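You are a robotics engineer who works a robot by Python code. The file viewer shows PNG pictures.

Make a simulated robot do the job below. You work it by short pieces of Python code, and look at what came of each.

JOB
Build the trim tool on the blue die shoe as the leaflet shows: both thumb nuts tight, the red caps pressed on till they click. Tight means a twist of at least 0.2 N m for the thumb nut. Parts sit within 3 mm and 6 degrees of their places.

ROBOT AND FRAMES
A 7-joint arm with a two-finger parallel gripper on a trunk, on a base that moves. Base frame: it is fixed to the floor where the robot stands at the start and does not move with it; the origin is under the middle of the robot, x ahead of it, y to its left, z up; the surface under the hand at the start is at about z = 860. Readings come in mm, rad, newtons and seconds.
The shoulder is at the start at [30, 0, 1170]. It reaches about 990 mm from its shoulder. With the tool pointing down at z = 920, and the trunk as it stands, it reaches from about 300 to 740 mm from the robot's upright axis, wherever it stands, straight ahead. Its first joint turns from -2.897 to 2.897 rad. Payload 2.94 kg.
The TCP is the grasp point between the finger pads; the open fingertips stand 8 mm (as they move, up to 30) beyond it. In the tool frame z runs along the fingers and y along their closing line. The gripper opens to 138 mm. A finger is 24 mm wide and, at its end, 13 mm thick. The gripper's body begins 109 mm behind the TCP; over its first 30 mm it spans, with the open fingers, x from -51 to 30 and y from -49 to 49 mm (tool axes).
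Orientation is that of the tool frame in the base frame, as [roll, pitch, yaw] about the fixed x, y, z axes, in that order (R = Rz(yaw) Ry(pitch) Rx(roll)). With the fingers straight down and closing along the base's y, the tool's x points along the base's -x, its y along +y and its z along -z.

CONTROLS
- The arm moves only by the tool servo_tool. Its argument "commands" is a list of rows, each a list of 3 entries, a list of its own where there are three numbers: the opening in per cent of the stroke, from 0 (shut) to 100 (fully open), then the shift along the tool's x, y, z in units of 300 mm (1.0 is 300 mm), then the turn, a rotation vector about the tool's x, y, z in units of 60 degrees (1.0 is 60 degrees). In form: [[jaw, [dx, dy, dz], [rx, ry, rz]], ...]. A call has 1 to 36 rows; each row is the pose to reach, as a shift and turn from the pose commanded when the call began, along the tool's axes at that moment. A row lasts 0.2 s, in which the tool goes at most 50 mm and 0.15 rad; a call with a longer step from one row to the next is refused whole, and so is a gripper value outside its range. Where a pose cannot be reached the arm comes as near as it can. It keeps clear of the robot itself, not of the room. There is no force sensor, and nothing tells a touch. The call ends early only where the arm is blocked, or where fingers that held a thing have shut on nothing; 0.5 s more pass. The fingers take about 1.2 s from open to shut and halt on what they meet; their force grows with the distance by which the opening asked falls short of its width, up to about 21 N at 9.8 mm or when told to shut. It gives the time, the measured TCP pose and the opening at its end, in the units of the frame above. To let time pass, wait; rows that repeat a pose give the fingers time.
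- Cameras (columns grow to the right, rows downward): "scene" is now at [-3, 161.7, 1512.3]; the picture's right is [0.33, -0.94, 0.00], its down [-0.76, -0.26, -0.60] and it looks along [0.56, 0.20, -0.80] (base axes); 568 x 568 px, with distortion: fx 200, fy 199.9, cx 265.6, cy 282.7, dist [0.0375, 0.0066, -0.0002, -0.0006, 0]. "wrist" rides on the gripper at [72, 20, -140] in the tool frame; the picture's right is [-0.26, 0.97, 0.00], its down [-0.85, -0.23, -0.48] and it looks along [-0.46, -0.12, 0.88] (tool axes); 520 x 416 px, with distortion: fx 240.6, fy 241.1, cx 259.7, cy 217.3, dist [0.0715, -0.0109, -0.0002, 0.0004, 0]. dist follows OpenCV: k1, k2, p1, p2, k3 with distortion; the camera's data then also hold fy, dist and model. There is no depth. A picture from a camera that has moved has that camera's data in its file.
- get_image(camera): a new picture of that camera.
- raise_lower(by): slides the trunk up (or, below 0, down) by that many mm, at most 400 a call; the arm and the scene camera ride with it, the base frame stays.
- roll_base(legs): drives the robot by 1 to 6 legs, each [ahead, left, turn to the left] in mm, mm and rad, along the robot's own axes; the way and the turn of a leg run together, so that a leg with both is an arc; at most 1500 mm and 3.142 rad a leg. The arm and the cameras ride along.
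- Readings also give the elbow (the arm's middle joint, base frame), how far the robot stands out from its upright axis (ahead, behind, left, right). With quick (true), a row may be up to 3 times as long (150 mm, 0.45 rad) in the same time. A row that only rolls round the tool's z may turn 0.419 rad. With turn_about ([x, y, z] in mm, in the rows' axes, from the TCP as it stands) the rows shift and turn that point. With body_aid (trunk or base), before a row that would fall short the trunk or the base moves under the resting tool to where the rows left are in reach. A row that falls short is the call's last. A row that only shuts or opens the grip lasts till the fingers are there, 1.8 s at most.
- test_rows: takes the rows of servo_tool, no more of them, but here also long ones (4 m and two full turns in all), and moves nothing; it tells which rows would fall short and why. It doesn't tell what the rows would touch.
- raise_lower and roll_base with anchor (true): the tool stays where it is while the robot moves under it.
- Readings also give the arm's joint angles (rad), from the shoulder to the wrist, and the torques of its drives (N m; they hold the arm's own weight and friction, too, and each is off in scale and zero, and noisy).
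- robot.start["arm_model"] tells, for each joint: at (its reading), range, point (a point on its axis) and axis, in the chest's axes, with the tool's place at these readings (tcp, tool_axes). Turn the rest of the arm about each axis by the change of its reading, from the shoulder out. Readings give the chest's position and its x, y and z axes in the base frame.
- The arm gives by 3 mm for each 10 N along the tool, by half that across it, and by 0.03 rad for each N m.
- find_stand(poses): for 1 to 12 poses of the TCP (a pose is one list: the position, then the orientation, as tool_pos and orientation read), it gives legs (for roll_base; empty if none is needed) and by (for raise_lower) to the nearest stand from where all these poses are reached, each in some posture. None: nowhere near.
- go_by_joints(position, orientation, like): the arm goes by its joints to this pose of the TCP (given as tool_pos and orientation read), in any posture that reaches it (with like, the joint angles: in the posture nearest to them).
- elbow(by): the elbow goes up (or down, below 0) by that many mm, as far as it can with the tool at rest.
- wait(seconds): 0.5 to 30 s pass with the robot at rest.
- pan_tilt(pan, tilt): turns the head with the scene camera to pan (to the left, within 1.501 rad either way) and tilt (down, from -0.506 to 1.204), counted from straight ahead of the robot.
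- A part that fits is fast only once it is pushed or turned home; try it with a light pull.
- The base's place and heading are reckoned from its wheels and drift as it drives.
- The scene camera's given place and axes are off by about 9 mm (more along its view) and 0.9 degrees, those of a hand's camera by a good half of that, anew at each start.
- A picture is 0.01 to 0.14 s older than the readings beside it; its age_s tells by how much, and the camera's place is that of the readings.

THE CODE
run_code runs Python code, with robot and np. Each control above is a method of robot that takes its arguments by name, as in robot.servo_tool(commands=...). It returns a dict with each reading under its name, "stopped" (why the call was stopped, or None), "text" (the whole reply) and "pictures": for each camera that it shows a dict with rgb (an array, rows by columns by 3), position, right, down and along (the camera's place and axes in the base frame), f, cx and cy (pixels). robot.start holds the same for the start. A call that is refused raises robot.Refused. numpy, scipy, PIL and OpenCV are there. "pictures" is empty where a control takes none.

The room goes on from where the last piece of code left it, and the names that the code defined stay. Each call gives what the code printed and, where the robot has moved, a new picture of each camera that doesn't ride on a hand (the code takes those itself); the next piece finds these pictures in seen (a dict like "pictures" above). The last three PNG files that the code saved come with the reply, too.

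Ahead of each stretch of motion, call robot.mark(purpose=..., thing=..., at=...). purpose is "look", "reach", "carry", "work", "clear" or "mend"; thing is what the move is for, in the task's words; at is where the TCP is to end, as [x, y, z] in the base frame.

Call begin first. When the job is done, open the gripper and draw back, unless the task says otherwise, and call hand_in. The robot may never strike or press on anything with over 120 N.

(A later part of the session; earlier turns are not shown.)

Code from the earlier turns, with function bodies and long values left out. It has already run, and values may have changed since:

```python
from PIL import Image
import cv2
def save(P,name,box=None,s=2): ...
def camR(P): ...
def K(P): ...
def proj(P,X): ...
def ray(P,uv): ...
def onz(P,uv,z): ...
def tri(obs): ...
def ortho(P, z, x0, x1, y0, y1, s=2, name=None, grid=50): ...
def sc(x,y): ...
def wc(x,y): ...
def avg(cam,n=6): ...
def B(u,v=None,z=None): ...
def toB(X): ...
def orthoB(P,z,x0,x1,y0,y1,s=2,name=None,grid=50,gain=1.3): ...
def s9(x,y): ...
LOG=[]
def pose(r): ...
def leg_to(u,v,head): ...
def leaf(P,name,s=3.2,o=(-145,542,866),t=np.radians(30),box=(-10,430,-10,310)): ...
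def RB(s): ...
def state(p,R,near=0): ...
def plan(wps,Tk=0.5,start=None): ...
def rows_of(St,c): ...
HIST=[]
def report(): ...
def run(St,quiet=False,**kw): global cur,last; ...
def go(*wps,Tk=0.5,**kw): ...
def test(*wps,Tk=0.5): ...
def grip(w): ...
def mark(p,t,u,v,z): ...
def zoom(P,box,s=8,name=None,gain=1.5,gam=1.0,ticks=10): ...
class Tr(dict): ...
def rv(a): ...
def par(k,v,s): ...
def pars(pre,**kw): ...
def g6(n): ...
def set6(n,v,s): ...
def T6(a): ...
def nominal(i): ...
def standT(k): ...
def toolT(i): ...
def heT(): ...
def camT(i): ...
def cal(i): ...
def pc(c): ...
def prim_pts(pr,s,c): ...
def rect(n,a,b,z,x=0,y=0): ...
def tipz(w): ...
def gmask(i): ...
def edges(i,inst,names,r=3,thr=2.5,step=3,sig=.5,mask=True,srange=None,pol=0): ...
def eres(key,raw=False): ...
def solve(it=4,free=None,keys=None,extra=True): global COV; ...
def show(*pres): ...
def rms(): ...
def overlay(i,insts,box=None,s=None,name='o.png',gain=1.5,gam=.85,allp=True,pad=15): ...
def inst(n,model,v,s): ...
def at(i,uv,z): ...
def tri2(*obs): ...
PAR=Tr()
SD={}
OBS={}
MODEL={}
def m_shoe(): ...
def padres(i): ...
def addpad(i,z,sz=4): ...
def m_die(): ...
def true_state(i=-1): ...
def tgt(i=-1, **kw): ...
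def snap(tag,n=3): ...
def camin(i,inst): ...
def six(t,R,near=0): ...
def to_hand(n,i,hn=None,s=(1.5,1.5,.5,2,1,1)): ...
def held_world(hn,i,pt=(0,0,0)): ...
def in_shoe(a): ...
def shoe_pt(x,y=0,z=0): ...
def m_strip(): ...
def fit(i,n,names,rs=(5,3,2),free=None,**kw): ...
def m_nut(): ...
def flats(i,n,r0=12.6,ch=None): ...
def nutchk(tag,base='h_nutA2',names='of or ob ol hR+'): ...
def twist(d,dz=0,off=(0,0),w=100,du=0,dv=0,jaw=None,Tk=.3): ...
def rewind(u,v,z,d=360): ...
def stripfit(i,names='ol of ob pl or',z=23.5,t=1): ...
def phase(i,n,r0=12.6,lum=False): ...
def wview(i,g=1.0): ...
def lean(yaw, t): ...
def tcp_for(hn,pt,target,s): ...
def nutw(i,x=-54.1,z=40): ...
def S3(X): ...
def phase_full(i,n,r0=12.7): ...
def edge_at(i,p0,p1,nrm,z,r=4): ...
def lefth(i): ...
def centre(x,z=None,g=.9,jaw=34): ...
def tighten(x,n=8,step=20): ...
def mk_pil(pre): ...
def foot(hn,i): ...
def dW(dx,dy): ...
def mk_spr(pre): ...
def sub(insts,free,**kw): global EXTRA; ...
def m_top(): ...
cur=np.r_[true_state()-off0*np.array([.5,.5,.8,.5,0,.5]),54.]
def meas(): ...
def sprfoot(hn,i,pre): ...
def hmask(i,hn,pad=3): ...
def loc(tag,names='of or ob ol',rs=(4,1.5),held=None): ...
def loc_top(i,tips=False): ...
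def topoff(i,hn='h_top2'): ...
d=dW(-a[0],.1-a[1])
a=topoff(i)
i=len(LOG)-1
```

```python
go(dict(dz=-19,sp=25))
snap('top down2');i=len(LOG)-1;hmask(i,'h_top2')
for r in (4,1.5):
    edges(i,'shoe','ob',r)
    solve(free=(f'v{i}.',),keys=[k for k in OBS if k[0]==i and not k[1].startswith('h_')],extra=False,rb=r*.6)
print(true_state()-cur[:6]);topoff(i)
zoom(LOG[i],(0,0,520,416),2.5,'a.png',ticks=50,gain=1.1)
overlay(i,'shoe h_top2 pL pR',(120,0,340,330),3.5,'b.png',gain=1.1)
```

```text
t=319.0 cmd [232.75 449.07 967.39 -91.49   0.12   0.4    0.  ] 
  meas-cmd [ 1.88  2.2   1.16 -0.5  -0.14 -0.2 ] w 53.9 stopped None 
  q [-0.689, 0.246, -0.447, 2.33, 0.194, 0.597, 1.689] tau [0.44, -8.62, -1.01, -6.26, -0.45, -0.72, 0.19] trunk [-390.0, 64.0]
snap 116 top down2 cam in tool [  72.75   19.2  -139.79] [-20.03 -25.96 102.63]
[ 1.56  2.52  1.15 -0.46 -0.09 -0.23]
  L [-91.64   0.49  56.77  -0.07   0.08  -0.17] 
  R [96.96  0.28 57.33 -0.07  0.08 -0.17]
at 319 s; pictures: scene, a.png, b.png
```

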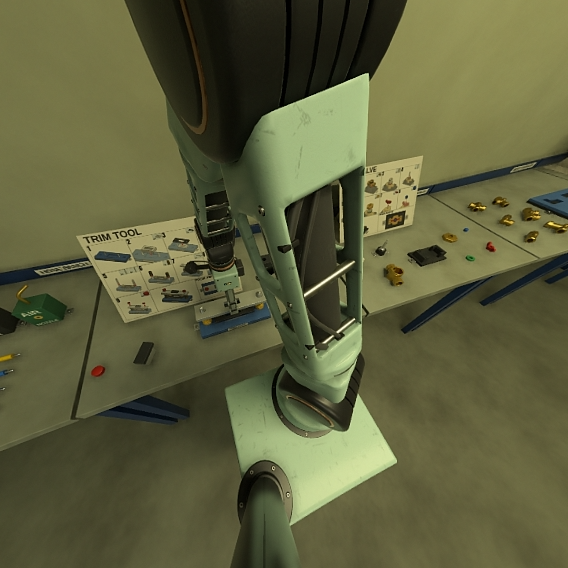

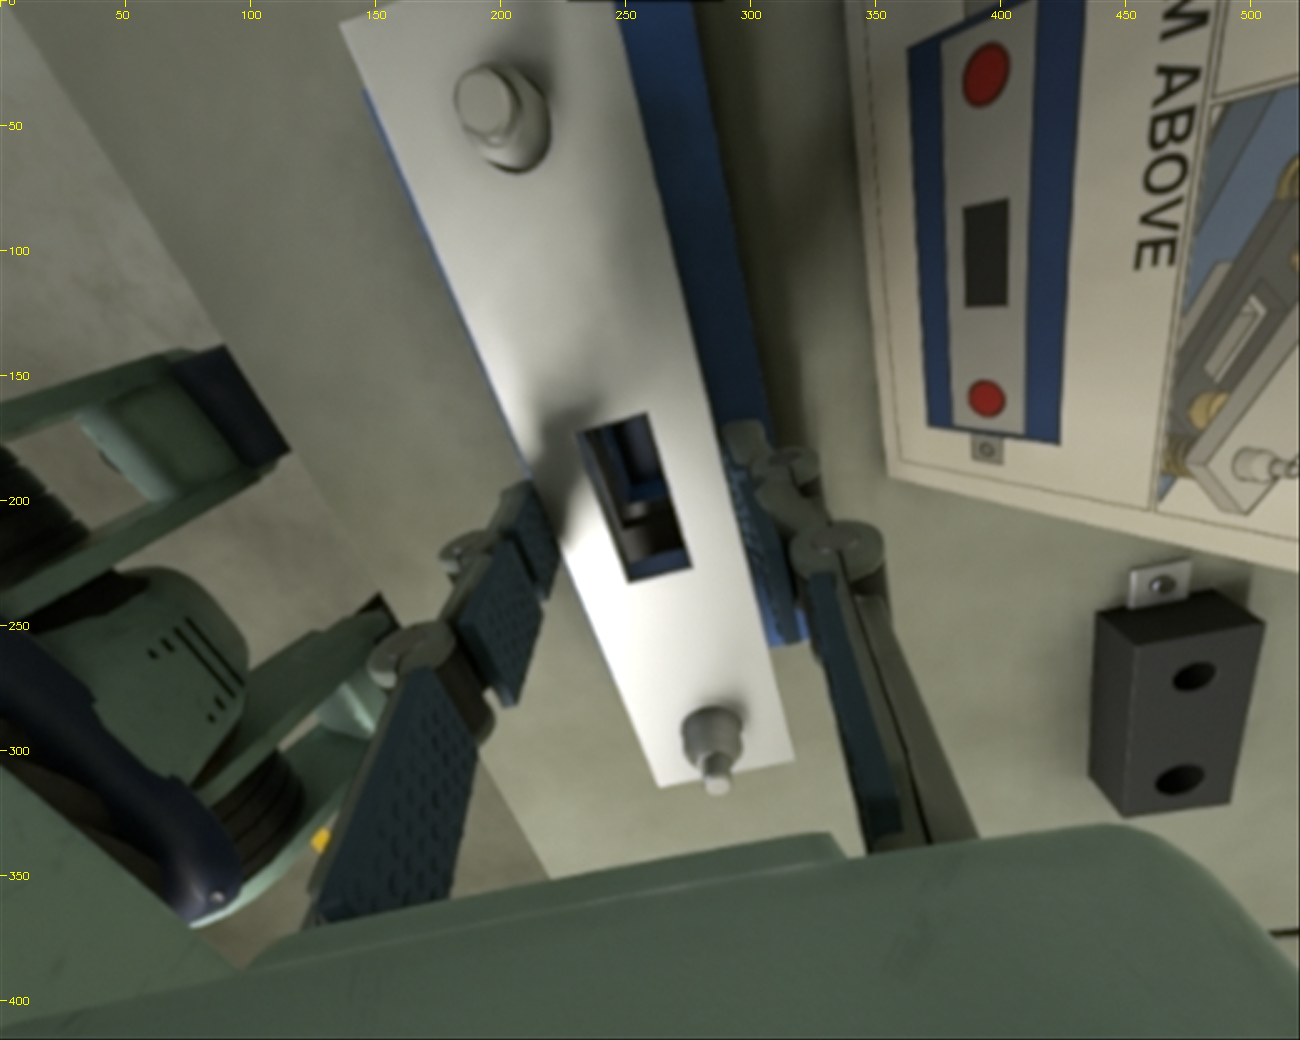

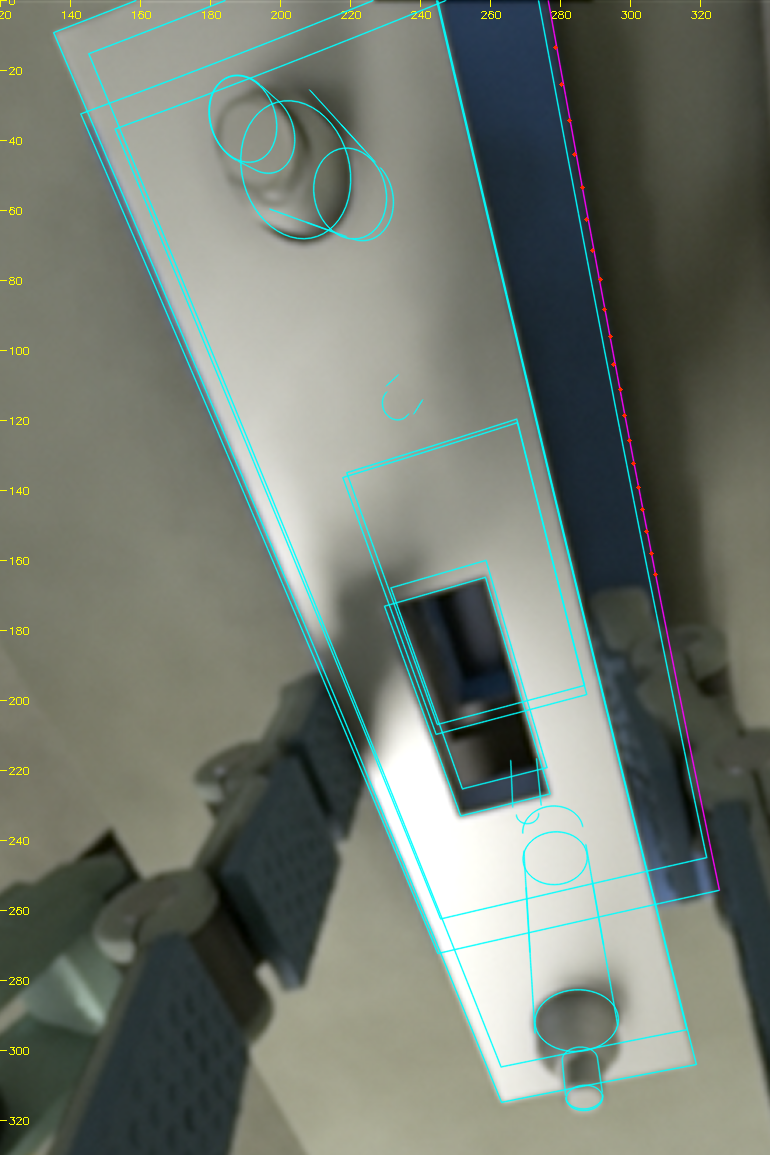

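```python
ims=[]
for i in range(len(LOG)):
    P=LOG[i]
    try:
        Pc=cal(i)
        uv=proj(Pc,B(np.array([[-50,415,880.]])))[0]
        d=np.dot(B(np.array([-50,415,880.]))-np.array(Pc['position']),Pc['along'])
        if d>0 and 10<uv[0]<510 and 10<uv[1]<400: print(i,P['tag'],uv.round(),round(d))
    except Exception as e: print(i,e)
zoom(seen['scene'],(80,320,180,400),10,'a.png')
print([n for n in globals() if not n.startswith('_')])
```

```text
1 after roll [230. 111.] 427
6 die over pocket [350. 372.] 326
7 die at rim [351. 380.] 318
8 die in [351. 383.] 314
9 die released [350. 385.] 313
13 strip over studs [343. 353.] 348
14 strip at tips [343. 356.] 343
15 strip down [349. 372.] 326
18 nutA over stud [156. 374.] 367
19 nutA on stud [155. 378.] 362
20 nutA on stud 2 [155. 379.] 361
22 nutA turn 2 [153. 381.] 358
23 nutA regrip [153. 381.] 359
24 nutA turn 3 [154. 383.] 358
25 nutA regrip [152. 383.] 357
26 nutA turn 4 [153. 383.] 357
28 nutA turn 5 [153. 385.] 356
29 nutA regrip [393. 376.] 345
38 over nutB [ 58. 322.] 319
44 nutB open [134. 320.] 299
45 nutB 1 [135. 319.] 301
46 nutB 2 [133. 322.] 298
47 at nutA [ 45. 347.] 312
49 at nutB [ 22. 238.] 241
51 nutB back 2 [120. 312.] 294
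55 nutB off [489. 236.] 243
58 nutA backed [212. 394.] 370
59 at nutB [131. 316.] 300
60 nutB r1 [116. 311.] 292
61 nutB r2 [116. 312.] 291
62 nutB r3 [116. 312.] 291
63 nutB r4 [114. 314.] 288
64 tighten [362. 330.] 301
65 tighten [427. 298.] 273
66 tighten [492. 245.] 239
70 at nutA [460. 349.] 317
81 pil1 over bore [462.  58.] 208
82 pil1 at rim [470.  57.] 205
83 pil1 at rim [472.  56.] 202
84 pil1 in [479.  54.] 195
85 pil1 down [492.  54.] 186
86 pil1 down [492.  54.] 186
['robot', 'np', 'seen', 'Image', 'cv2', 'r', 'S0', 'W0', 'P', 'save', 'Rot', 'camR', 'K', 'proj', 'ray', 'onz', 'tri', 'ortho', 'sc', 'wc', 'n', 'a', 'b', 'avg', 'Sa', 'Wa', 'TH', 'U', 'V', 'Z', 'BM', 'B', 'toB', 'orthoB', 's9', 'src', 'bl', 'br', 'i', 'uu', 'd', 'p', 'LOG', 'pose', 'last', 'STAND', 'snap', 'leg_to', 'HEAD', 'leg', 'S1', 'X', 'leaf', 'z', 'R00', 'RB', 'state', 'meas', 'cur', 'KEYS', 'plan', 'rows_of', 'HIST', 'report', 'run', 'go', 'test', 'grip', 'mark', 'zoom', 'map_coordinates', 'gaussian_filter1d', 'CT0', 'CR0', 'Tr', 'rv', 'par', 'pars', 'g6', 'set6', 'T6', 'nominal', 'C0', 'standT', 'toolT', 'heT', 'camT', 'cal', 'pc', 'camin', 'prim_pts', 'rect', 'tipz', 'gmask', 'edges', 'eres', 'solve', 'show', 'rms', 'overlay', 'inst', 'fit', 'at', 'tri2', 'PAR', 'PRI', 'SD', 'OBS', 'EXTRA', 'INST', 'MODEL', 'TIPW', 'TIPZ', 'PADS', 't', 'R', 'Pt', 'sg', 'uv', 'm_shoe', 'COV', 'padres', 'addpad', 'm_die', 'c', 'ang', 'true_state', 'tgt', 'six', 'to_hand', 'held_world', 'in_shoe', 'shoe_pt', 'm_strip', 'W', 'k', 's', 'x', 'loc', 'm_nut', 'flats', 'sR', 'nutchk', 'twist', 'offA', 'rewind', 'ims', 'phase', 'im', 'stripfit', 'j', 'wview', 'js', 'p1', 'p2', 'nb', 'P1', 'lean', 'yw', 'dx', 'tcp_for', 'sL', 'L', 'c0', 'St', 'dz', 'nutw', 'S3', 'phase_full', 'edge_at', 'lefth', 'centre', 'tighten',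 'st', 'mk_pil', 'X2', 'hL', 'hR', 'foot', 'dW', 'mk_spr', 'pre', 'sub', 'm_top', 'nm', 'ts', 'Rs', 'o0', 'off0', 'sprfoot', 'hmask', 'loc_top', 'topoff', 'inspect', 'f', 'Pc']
at 319 s; pictures: a.png
```

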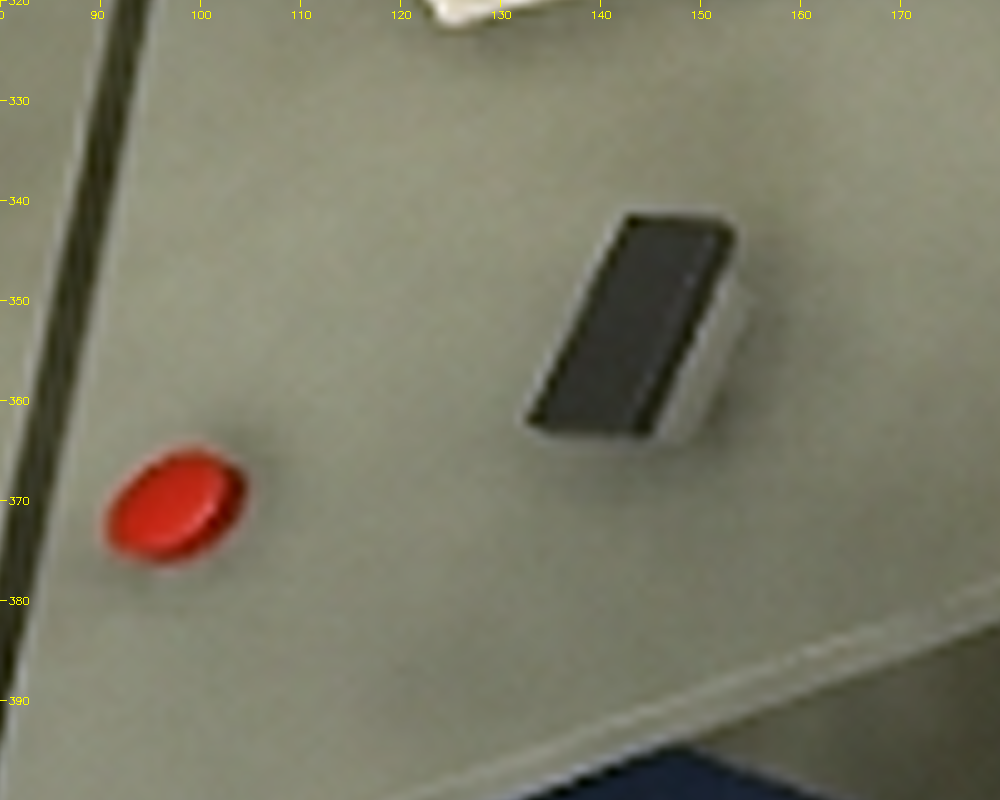

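```python
ims=[]
for i in (1,38,49,55,81,85):
    uv=proj(cal(i),B(np.array([[-50,415,880.]])))[0]
    x0=int(np.clip(uv[0]-50,0,420));y0=int(np.clip(uv[1]-50,0,316))
    im=zoom(LOG[i],(x0,y0,x0+100,y0+100),5,ticks=20);cv2.putText(im,str(i),(200,480),0,.8,(255,0,0),2);ims.append(im)
Image.fromarray(np.vstack([np.hstack(ims[:3]),np.hstack(ims[3:])])).save('a.png')
```

```text
at 319 s; pictures: a.png
```

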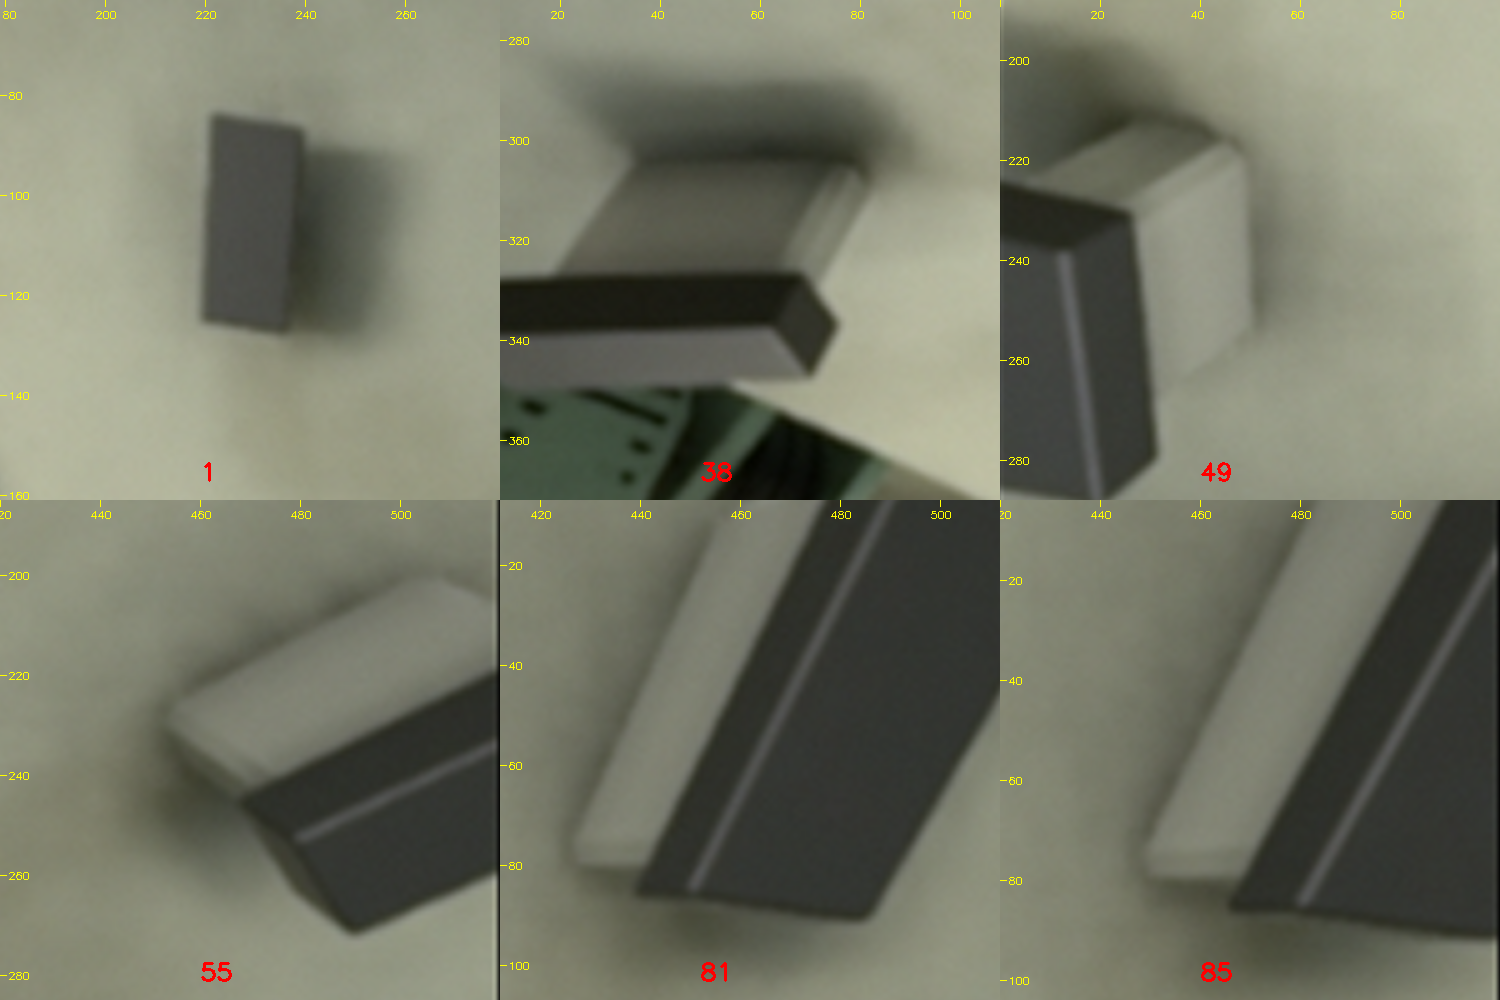

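```python
print(tri2((38,(62.5,337)),(49,(12.8,238)),(1,(239.6,86.6))))
print(tri2((55,(479,252.8)),(81,(450.4,84.8)),(1,(236.6,128))))
print(tri2((55,(491,272)),(81,(485.4,91.2)),(1,(219.2,125.2))))
print(tri2((38,(70,347.2)),(1,(221.4,83.6))))
print('under',tri2((38,(68.8,326.6)),(49,(26.4,230.4))), tri2((55,(467.8,245)),(81,(439,85.6))))
for i,uv in((1,(239.6,86.6)),(1,(236.6,128)),(1,(219.2,125.2)),(1,(221.4,83.6))): print(at(i,uv,900))
```

```text
(array([-57.9 , 406.69, 886.35]), [array([-19. , -10.9]), array([-0.7, 12. ]), array([-7.6, 18.4])])
(array([-50.74, 436.65, 880.06]), [array([-8.3, -0. ]), array([8.8, 2.3]), array([-2.2, -3.9])])
(array([-33.06, 431.96, 923.12]), [array([8.8, 1.4]), array([-9.4, -2.2]), array([1.7, 3.2])])
(array([-31.26, 389.36, 891.75]), [array([-23.7,  -5.2]), array([-8.4, 15.4])])
under (array([-39.56, 423.21, 882.29]), [array([ 0.8, -0.5]), array([-0.6,  0.9])]) (array([-28.4 , 428.29, 890.66]), [array([-0.1,  0.1]), array([ 0. , -0.1])])
[-80.08 385.1  900.  ]
[-54.93 441.48 900.  ]
[-27.76 428.85 900.  ]
[-53.78 373.21 900.  ]
at 319 s; pictures: none, as the robot has not moved
```

```python
def m_pun():
    p=lambda k:PAR['PU.'+k]
    d=rect('o',p('a'),p('b'),0);d.update(rect('u',p('a'),p('b'),-p('h')));d.update(rect('q',p('pa'),p('pb'),-p('H')))
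    return d
MODEL['pun']=m_pun
pars('PU',a=(31,2),b=(15,2),h=(10,3),pa=(25,1),pb=(10,1),H=(40,5))
inst('pun','pun',[-54.1,407.2,900,65.5,0,0],[5,5,5,5,.01,.01])
def sheet(ids,insts,pt,half=55,s=4.5,name='a.png',nc=3,**kw):
    ims=[]
    for i in ids:
        uv=proj(cal(i),B(np.array([pt],float)))[0]
        x0=int(np.clip(uv[0]-half,0,520-2*half));y0=int(np.clip(uv[1]-half,0,416-2*half))
        overlay(i,insts,(x0,y0,x0+2*half,y0+2*half),s,'tmp.jpg',**kw);im=np.array(Image.open('tmp.jpg'));cv2.putText(im,str(i),(200,im.shape[0]-10),0,.8,(255,0,0),2);ims.append(im)
    while len(ims)%nc: ims.append(ims[0]*0)
    Image.fromarray(np.vstack([np.hstack(ims[k:k+nc]) for k in range(0,len(ims),nc)])).save(name)
sheet((1,38,49,55,81,85),'pun',(-54,407,885))
print(m_pun())
```

```text
{'of': ('L', (-31.0, -15.0, 0), (31.0, -15.0, 0)), 'or': ('L', (31.0, -15.0, 0), (31.0, 15.0, 0)), 'ob': ('L', (31.0, 15.0, 0), (-31.0, 15.0, 0)), 'ol': ('L', (-31.0, 15.0, 0), (-31.0, -15.0, 0)), 'uf': ('L', (-31.0, -15.0, -10.0), (31.0, -15.0, -10.0)), 'ur': ('L', (31.0, -15.0, -10.0), (31.0, 15.0, -10.0)), 'ub': ('L', (31.0, 15.0, -10.0), (-31.0, 15.0, -10.0)), 'ul': ('L', (-31.0, 15.0, -10.0), (-31.0, -15.0, -10.0)), 'qf': ('L', (-25.0, -10.0, -40.0), (25.0, -10.0, -40.0)), 'qr': ('L', (25.0, -10.0, -40.0), (25.0, 10.0, -40.0)), 'qb': ('L', (25.0, 10.0, -40.0), (-25.0, 10.0, -40.0)), 'ql': ('L', (-25.0, 10.0, -40.0), (-25.0, -10.0, -40.0))}
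at 319 s; pictures: a.png
```

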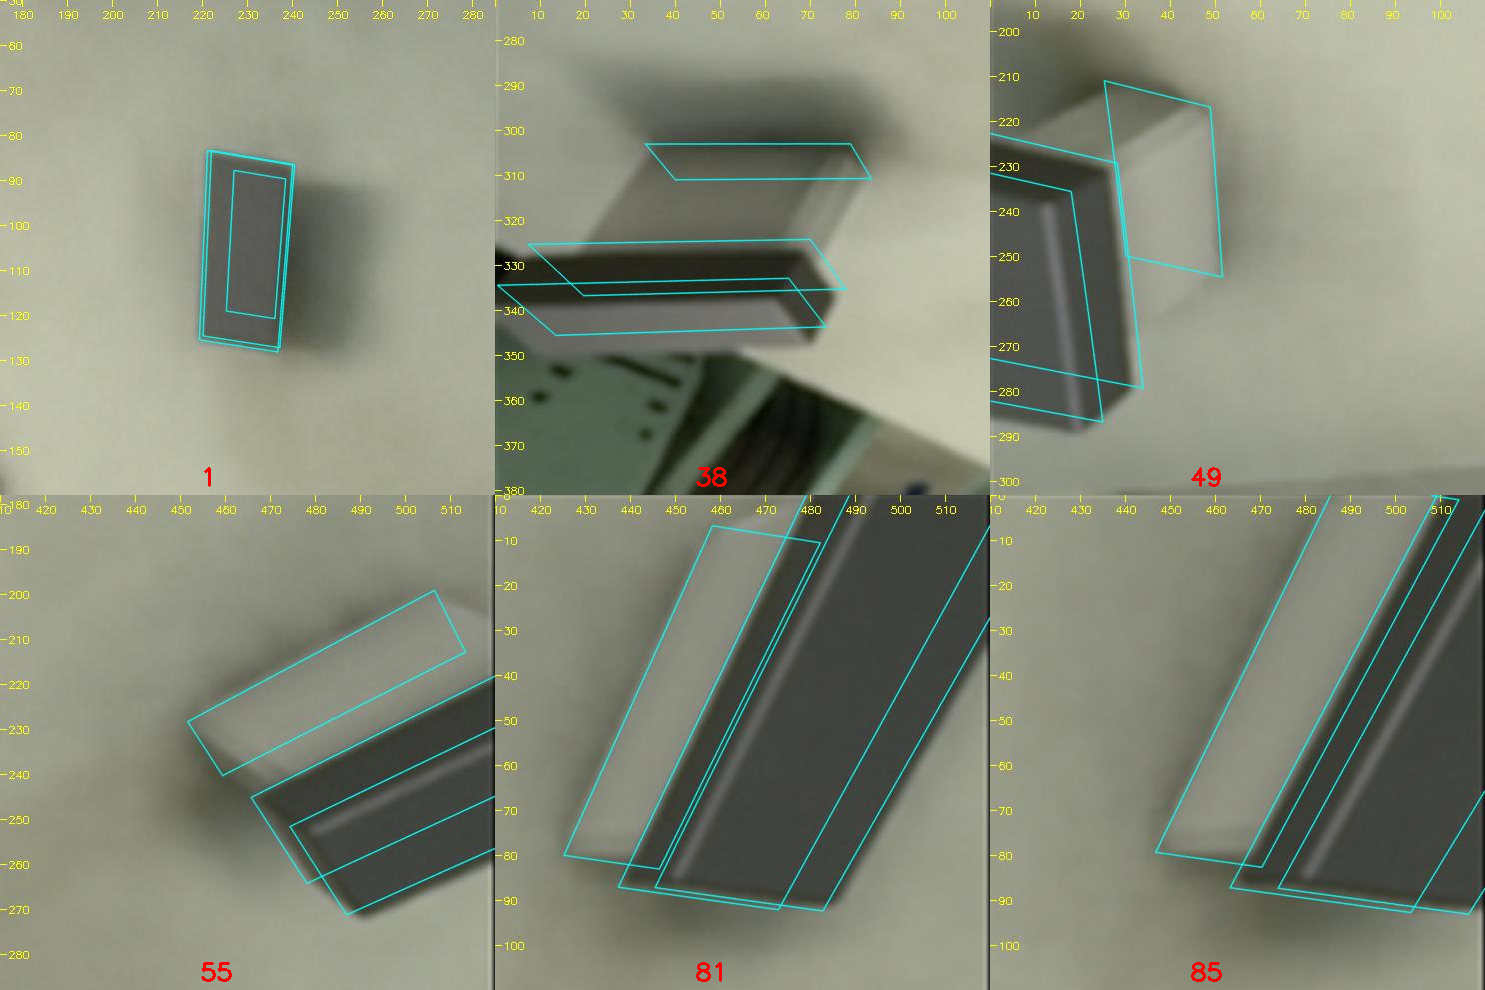

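```python
pars('PU',a=(30,2),b=(14.3,2),h=(12,3),pa=(25,1),pb=(10,1),H=(44,.01))
inst('pun','pun',[-54.1,407.2,904,65.5,0,0],[5,5,5,5,.01,.01])
for r in (3,2,1.5):
    edges(1,'pun','of or ob ol',r)
    edges(38,'pun','uf of ul ol ob',r)
    edges(49,'pun','uf ur',r)
    edges(55,'pun','uf ob',r)
    edges(81,'pun','uf ob or',r)
    edges(85,'pun','uf or',r)
    sub(['pun'],('pun.','PU.'),rb=r*.6)
PAR['PU.H']=g6('pun')[2]-860
show('pun','PU')
sheet((1,38,49,55,81,85),'pun',(-54,407,885))
```

```text
pun 0=-53.19(0.11) 1=406.55(0.13) 2=904.60(0.13) 3=64.80(0.27) 4=-0.00(0.01) 5=-0.00(0.01)
PU a=31.09(0.14) b=14.26(0.10) h=12.80(0.20) pa=25.00(1.00) pb=10.00(1.00) H=44.60(0.01)
at 319 s; pictures: a.png
```

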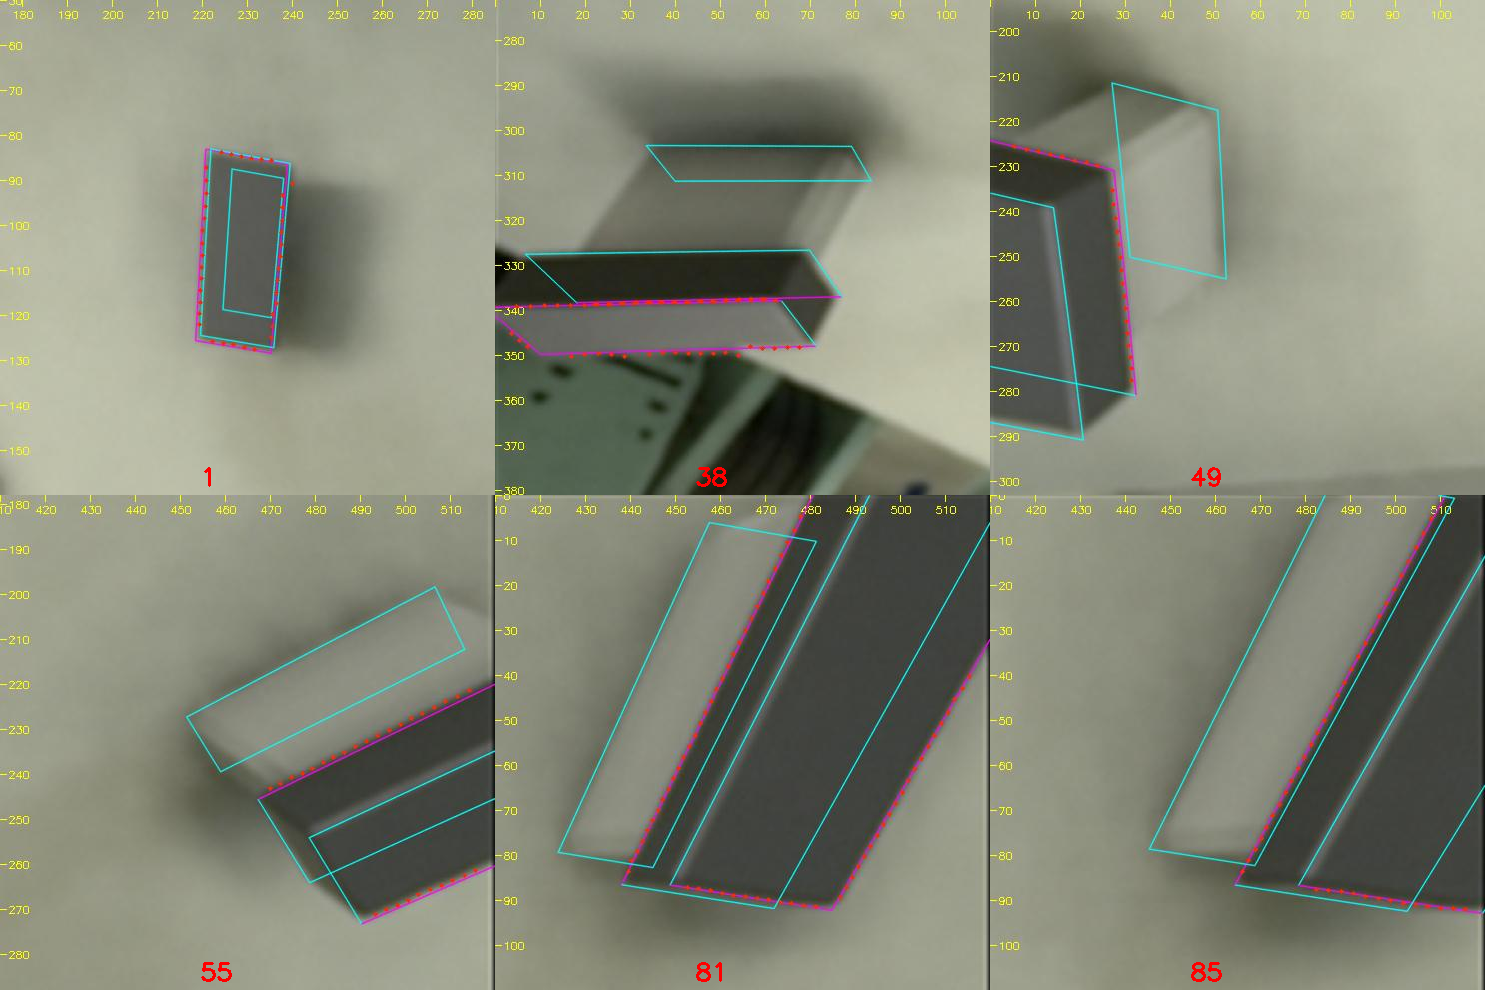

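```python
mark('clear','top plate',232,449,1018)
grip(70)
snap('top released');i1=len(LOG)-1
zoom(LOG[i1],(0,0,520,416),2.5,'a.png',ticks=50,gain=1.1)
print(test(dict(z=1020),dict(u=60,v=425,z=1015,yaw=-50,jaw=55),dict(u=-53.2,v=405,z=960,yaw=-25,tu=0,tv=0,jaw=48)))
a=LOG[i1-1]['rgb'].astype(float);b=LOG[i1]['rgb'].astype(float)
Image.fromarray(np.vstack([np.hstack([zoom(LOG[k],(170,10,240,80),7,gain=1.1),zoom(LOG[k],(255,260,325,330),7,gain=1.1)]) for k in (i1-1,i1)])).save('b.png')
```

```text
t=319.6 cmd [232.75 449.07 967.39 -91.49   0.12   0.4   70.  ] 
  meas-cmd [ 0.91  1.79 -2.73 -0.5  -0.14 -0.2 ] w 69.7 stopped None 
  q [-0.686, 0.255, -0.443, 2.334, 0.202, 0.586, 1.682] tau [0.31, -11.03, -0.86, -5.64, -0.3, -0.1, 0.18] trunk [-390.0, 64.0]
snap 117 top released cam in tool [  72.46   19.33 -140.29] [-19.91 -25.98 102.73]
13 rows: every row is in reach
None
at 320 s; pictures: scene, a.png, b.png
```

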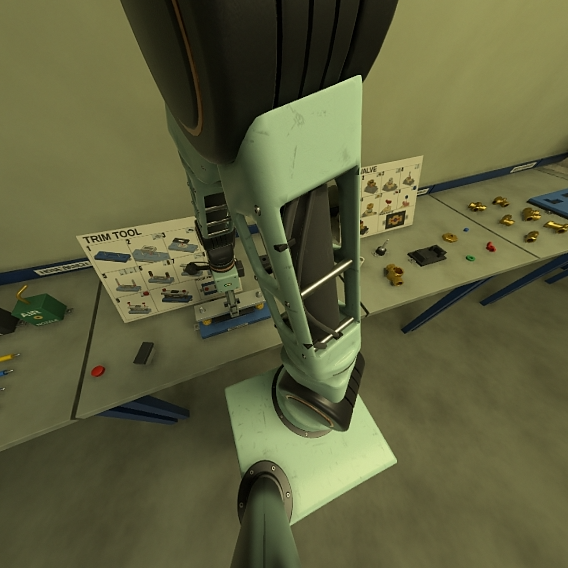

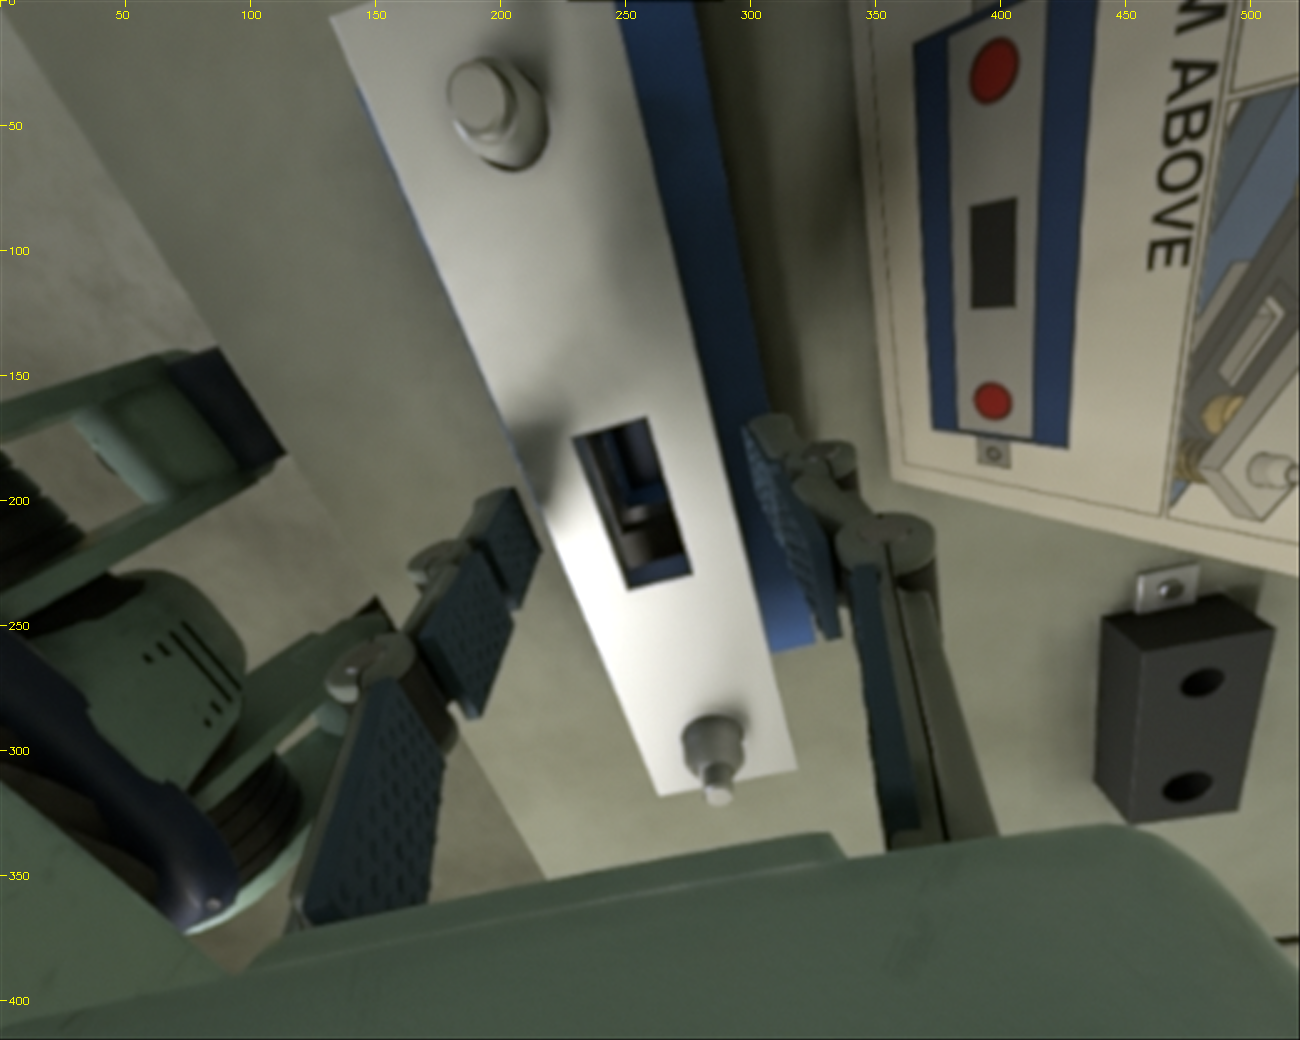

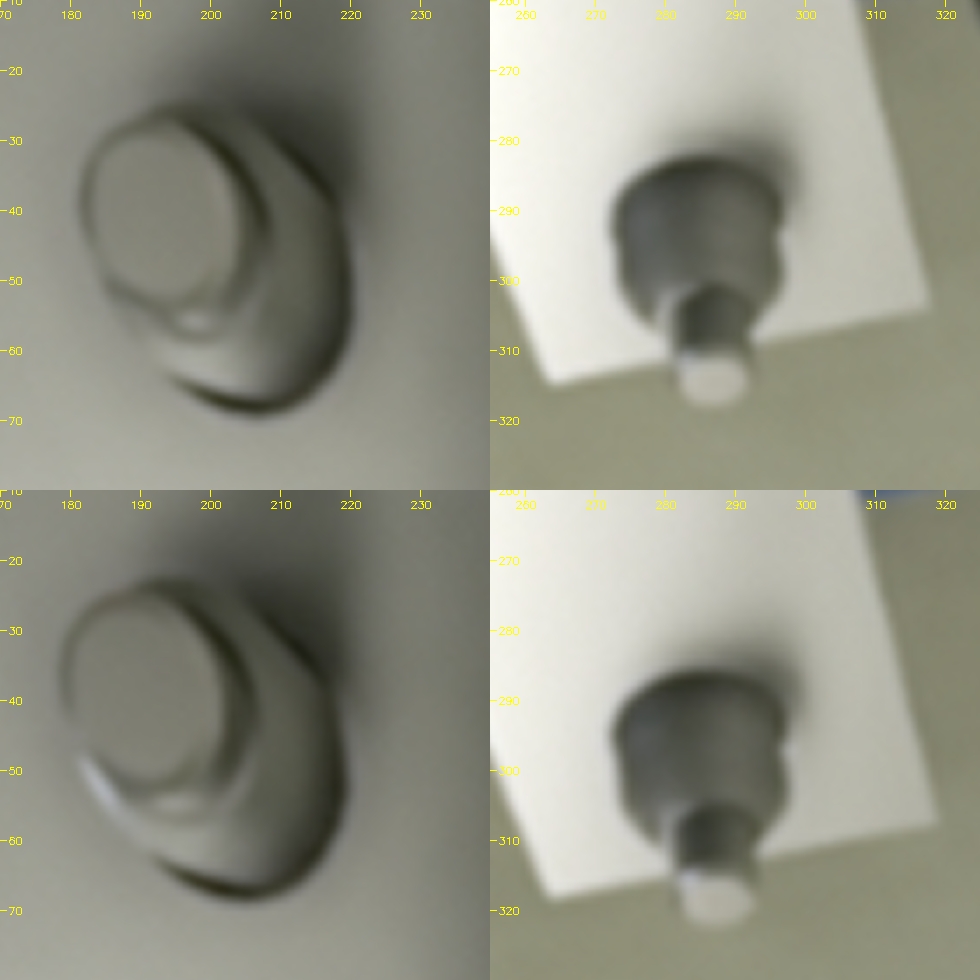

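```python
go(dict(z=1018),quiet=True)
j0=loc('top after lift','of ob ol')
mark('reach','punch',-53.2,406.6,924)
go(dict(u=60,v=425,z=1018,yaw=-50,jaw=56),dict(u=-53.2,v=405,z=955,yaw=-24.8,tu=0,tv=0,jaw=48))
snap('over punch');i=len(LOG)-1
overlay(i,'shoe pun',(0,0,520,416),2.5,'a.png')
zoom(LOG[j0],(0,0,520,416),2.5,'b.png',ticks=50,gain=1.1)
```

```text
snap 118 top after lift cam in tool [  71.81   20.14 -139.8 ] [-20.03 -25.87 102.67]
  true-cmd [ 0.29  3.17 -2.11 -0.36 -0.04 -0.16] res 0.21 sd [0.27 0.23 0.43]
t=323.6 cmd [-53.2 405.  955.  -24.8   0.    0.   48. ] 
  meas-cmd [-0.23  0.96 -1.91 -0.25  0.18 -0.01] w 49.0 stopped None 
  q [-0.988, 0.527, -0.056, 1.888, 0.04, 0.726, 1.339] tau [0.92, -16.99, 0.66, -6.51, -0.12, -0.05, 0.18] trunk [-390.0, 64.0]
snap 119 over punch cam in tool [  71.43   20.43 -139.1 ] [-19.77 -25.88 102.78]
at 324 s; pictures: scene, a.png, b.png
```

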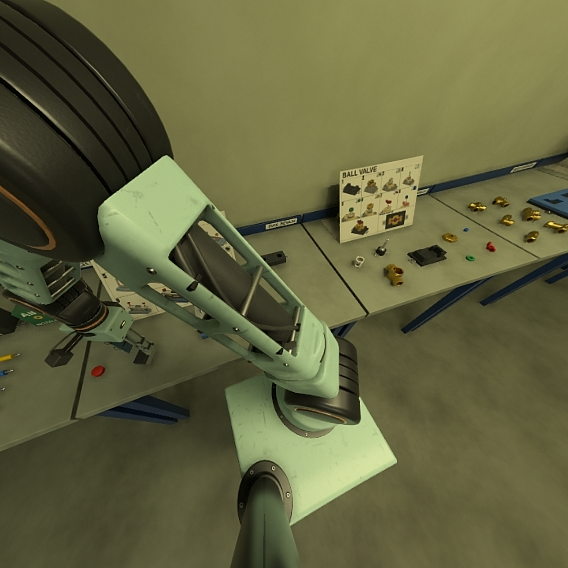

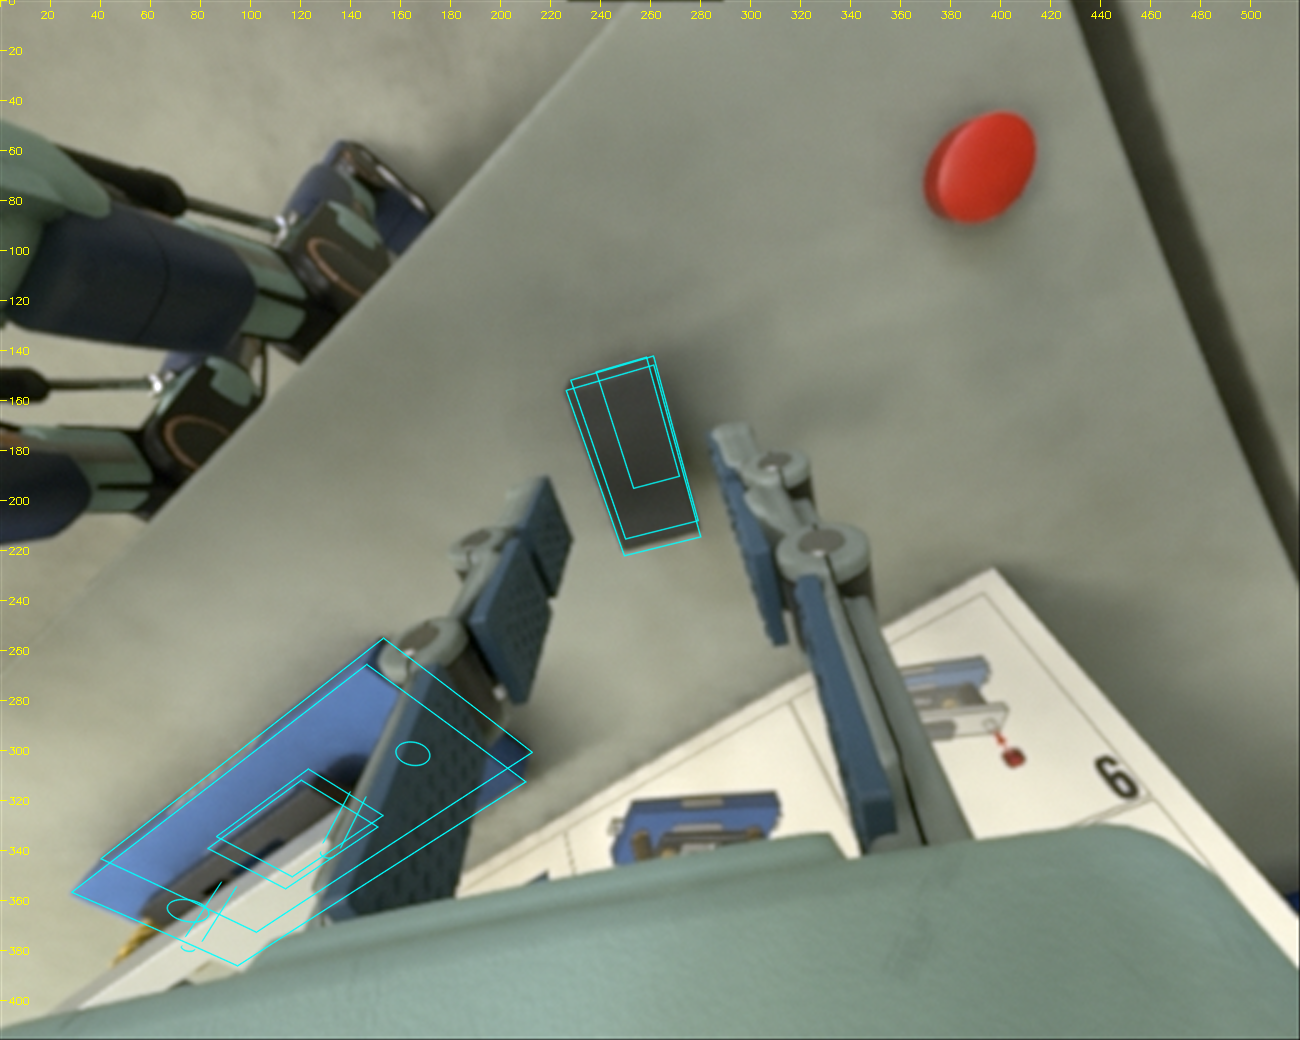

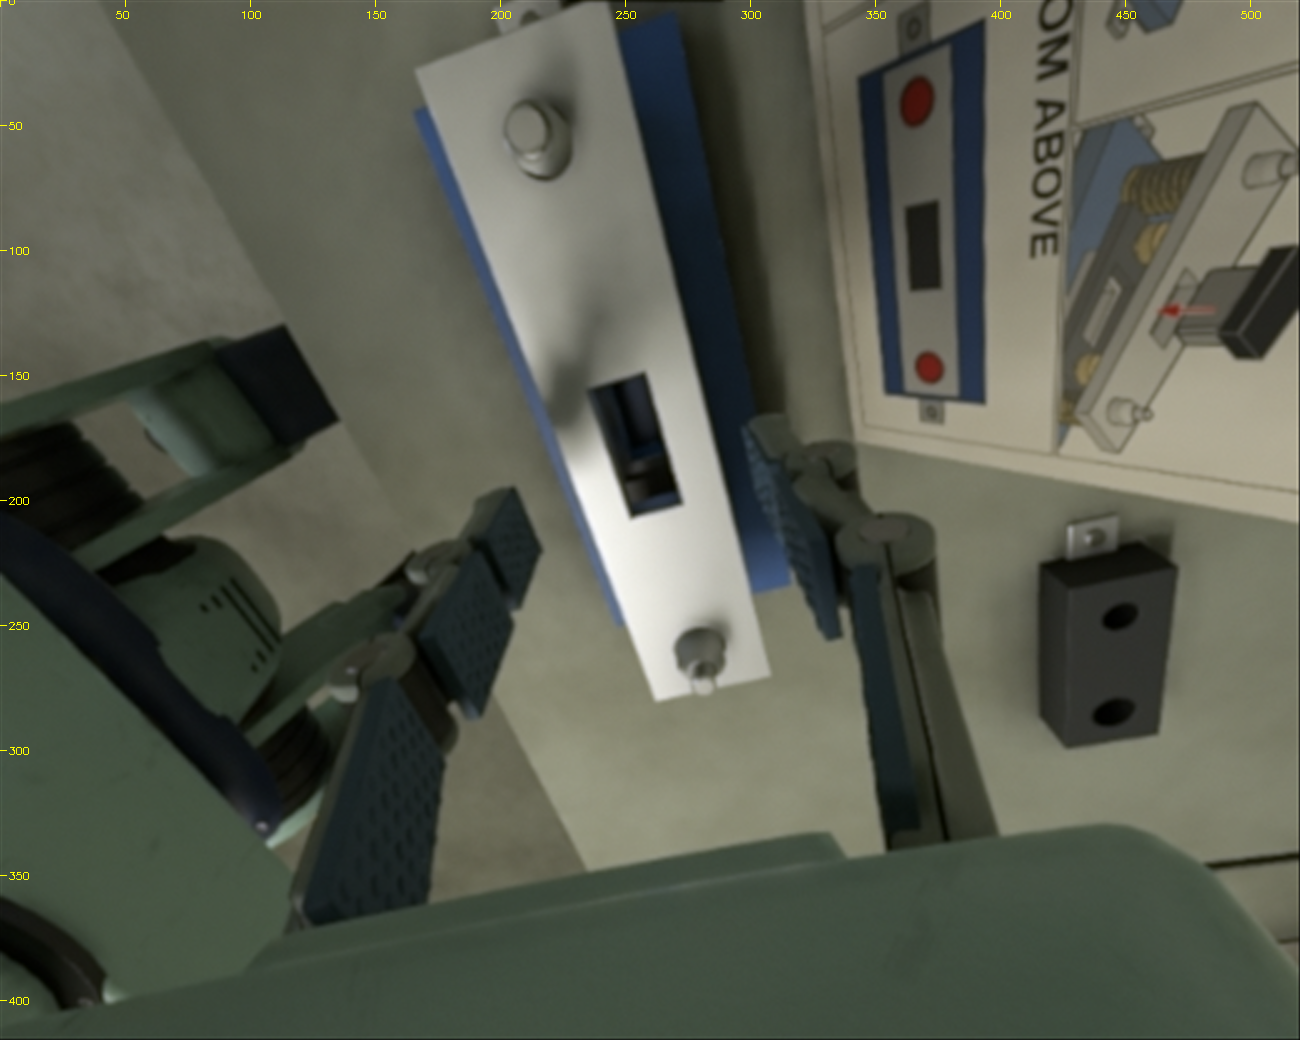

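```python
i=119
for r in (3,1.5):
    edges(i,'pun','of or ob ul',r);edges(i,'shoe','of or',r)
    solve(free=(f'v{i}.','pun.','PU.a','PU.b','PU.h'),keys=[k for k in OBS if k[1]=='pun' or k==(i,'shoe')],extra=False,rb=r*.6)
show('pun','PU');print(true_state(),true_state()-cur[:6])
t0=shoe_pt(0,0,69);inst('top3','top',[t0[0],t0[1],t0[2],-1.6,0,0],[2,2,4,1,2,2])
for r in (4,2,1.5):
    edges(118,'top3','of ob ol or pf pb pl pr',r);edges(117,'top3','of ob or pf pb pl pr',r);edges(117,'shoe','ob',r)
    solve(free=('top3.','v117.'),keys=[(118,'top3'),(117,'top3'),(117,'shoe')],extra=False,rb=r*.6)
show('top3','Q','G','pL','pR');print(in_shoe(g6('top3')))
overlay(118,'shoe top3 pL pR',(140,0,340,300),4,'a.png',gain=1.1)
overlay(119,'shoe top3 sR pR',(0,280,180,416),7,'b.png')
overlay(119,'pun',(200,130,310,240),7,'c.png')
```

```text
pun 0=-53.15(0.10) 1=406.76(0.11) 2=904.40(0.13) 3=64.97(0.22) 4=-0.00(0.01) 5=0.00(0.01)
PU a=30.82(0.11) b=14.47(0.08) h=12.46(0.19) pa=25.00(1.00) pb=10.00(1.00) H=44.60(0.01)
[-53.12 407.08 952.53 -25.05   0.13   0.13] [ 0.08  2.08 -2.47 -0.25  0.13  0.13]
top3 0=233.35(0.08) 1=451.57(0.09) 2=949.14(0.20) 3=-1.71(0.08) 4=0.54(0.53) 5=-0.02(0.12)
Q a=117.86(0.14) b=27.12(0.08) pa=25.57(0.12) pb=10.46(0.09) h=12.11(0.25) hx=94.16(0.11) rL=8.41(0.08) rR=10.85(0.15)
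G rt=4.20(1.00) rn=4.29(0.23) hn=11.00(3.00) L=110.70(1.89)
pL 0=137.82(0.25) 1=454.09(0.17) 2=973.95(0.30) 3=0.00(0.00) 4=-0.02(0.98) 5=0.12(0.97)
pR 0=326.84(0.25) 1=448.99(0.17) 2=973.95(0.30) 3=0.00(0.00) 4=0.05(0.98) 5=0.17(0.96)
[ 1.09  0.23 69.96 -0.13  0.54 -0.01]
at 324 s; pictures: a.png, b.png, c.png
```

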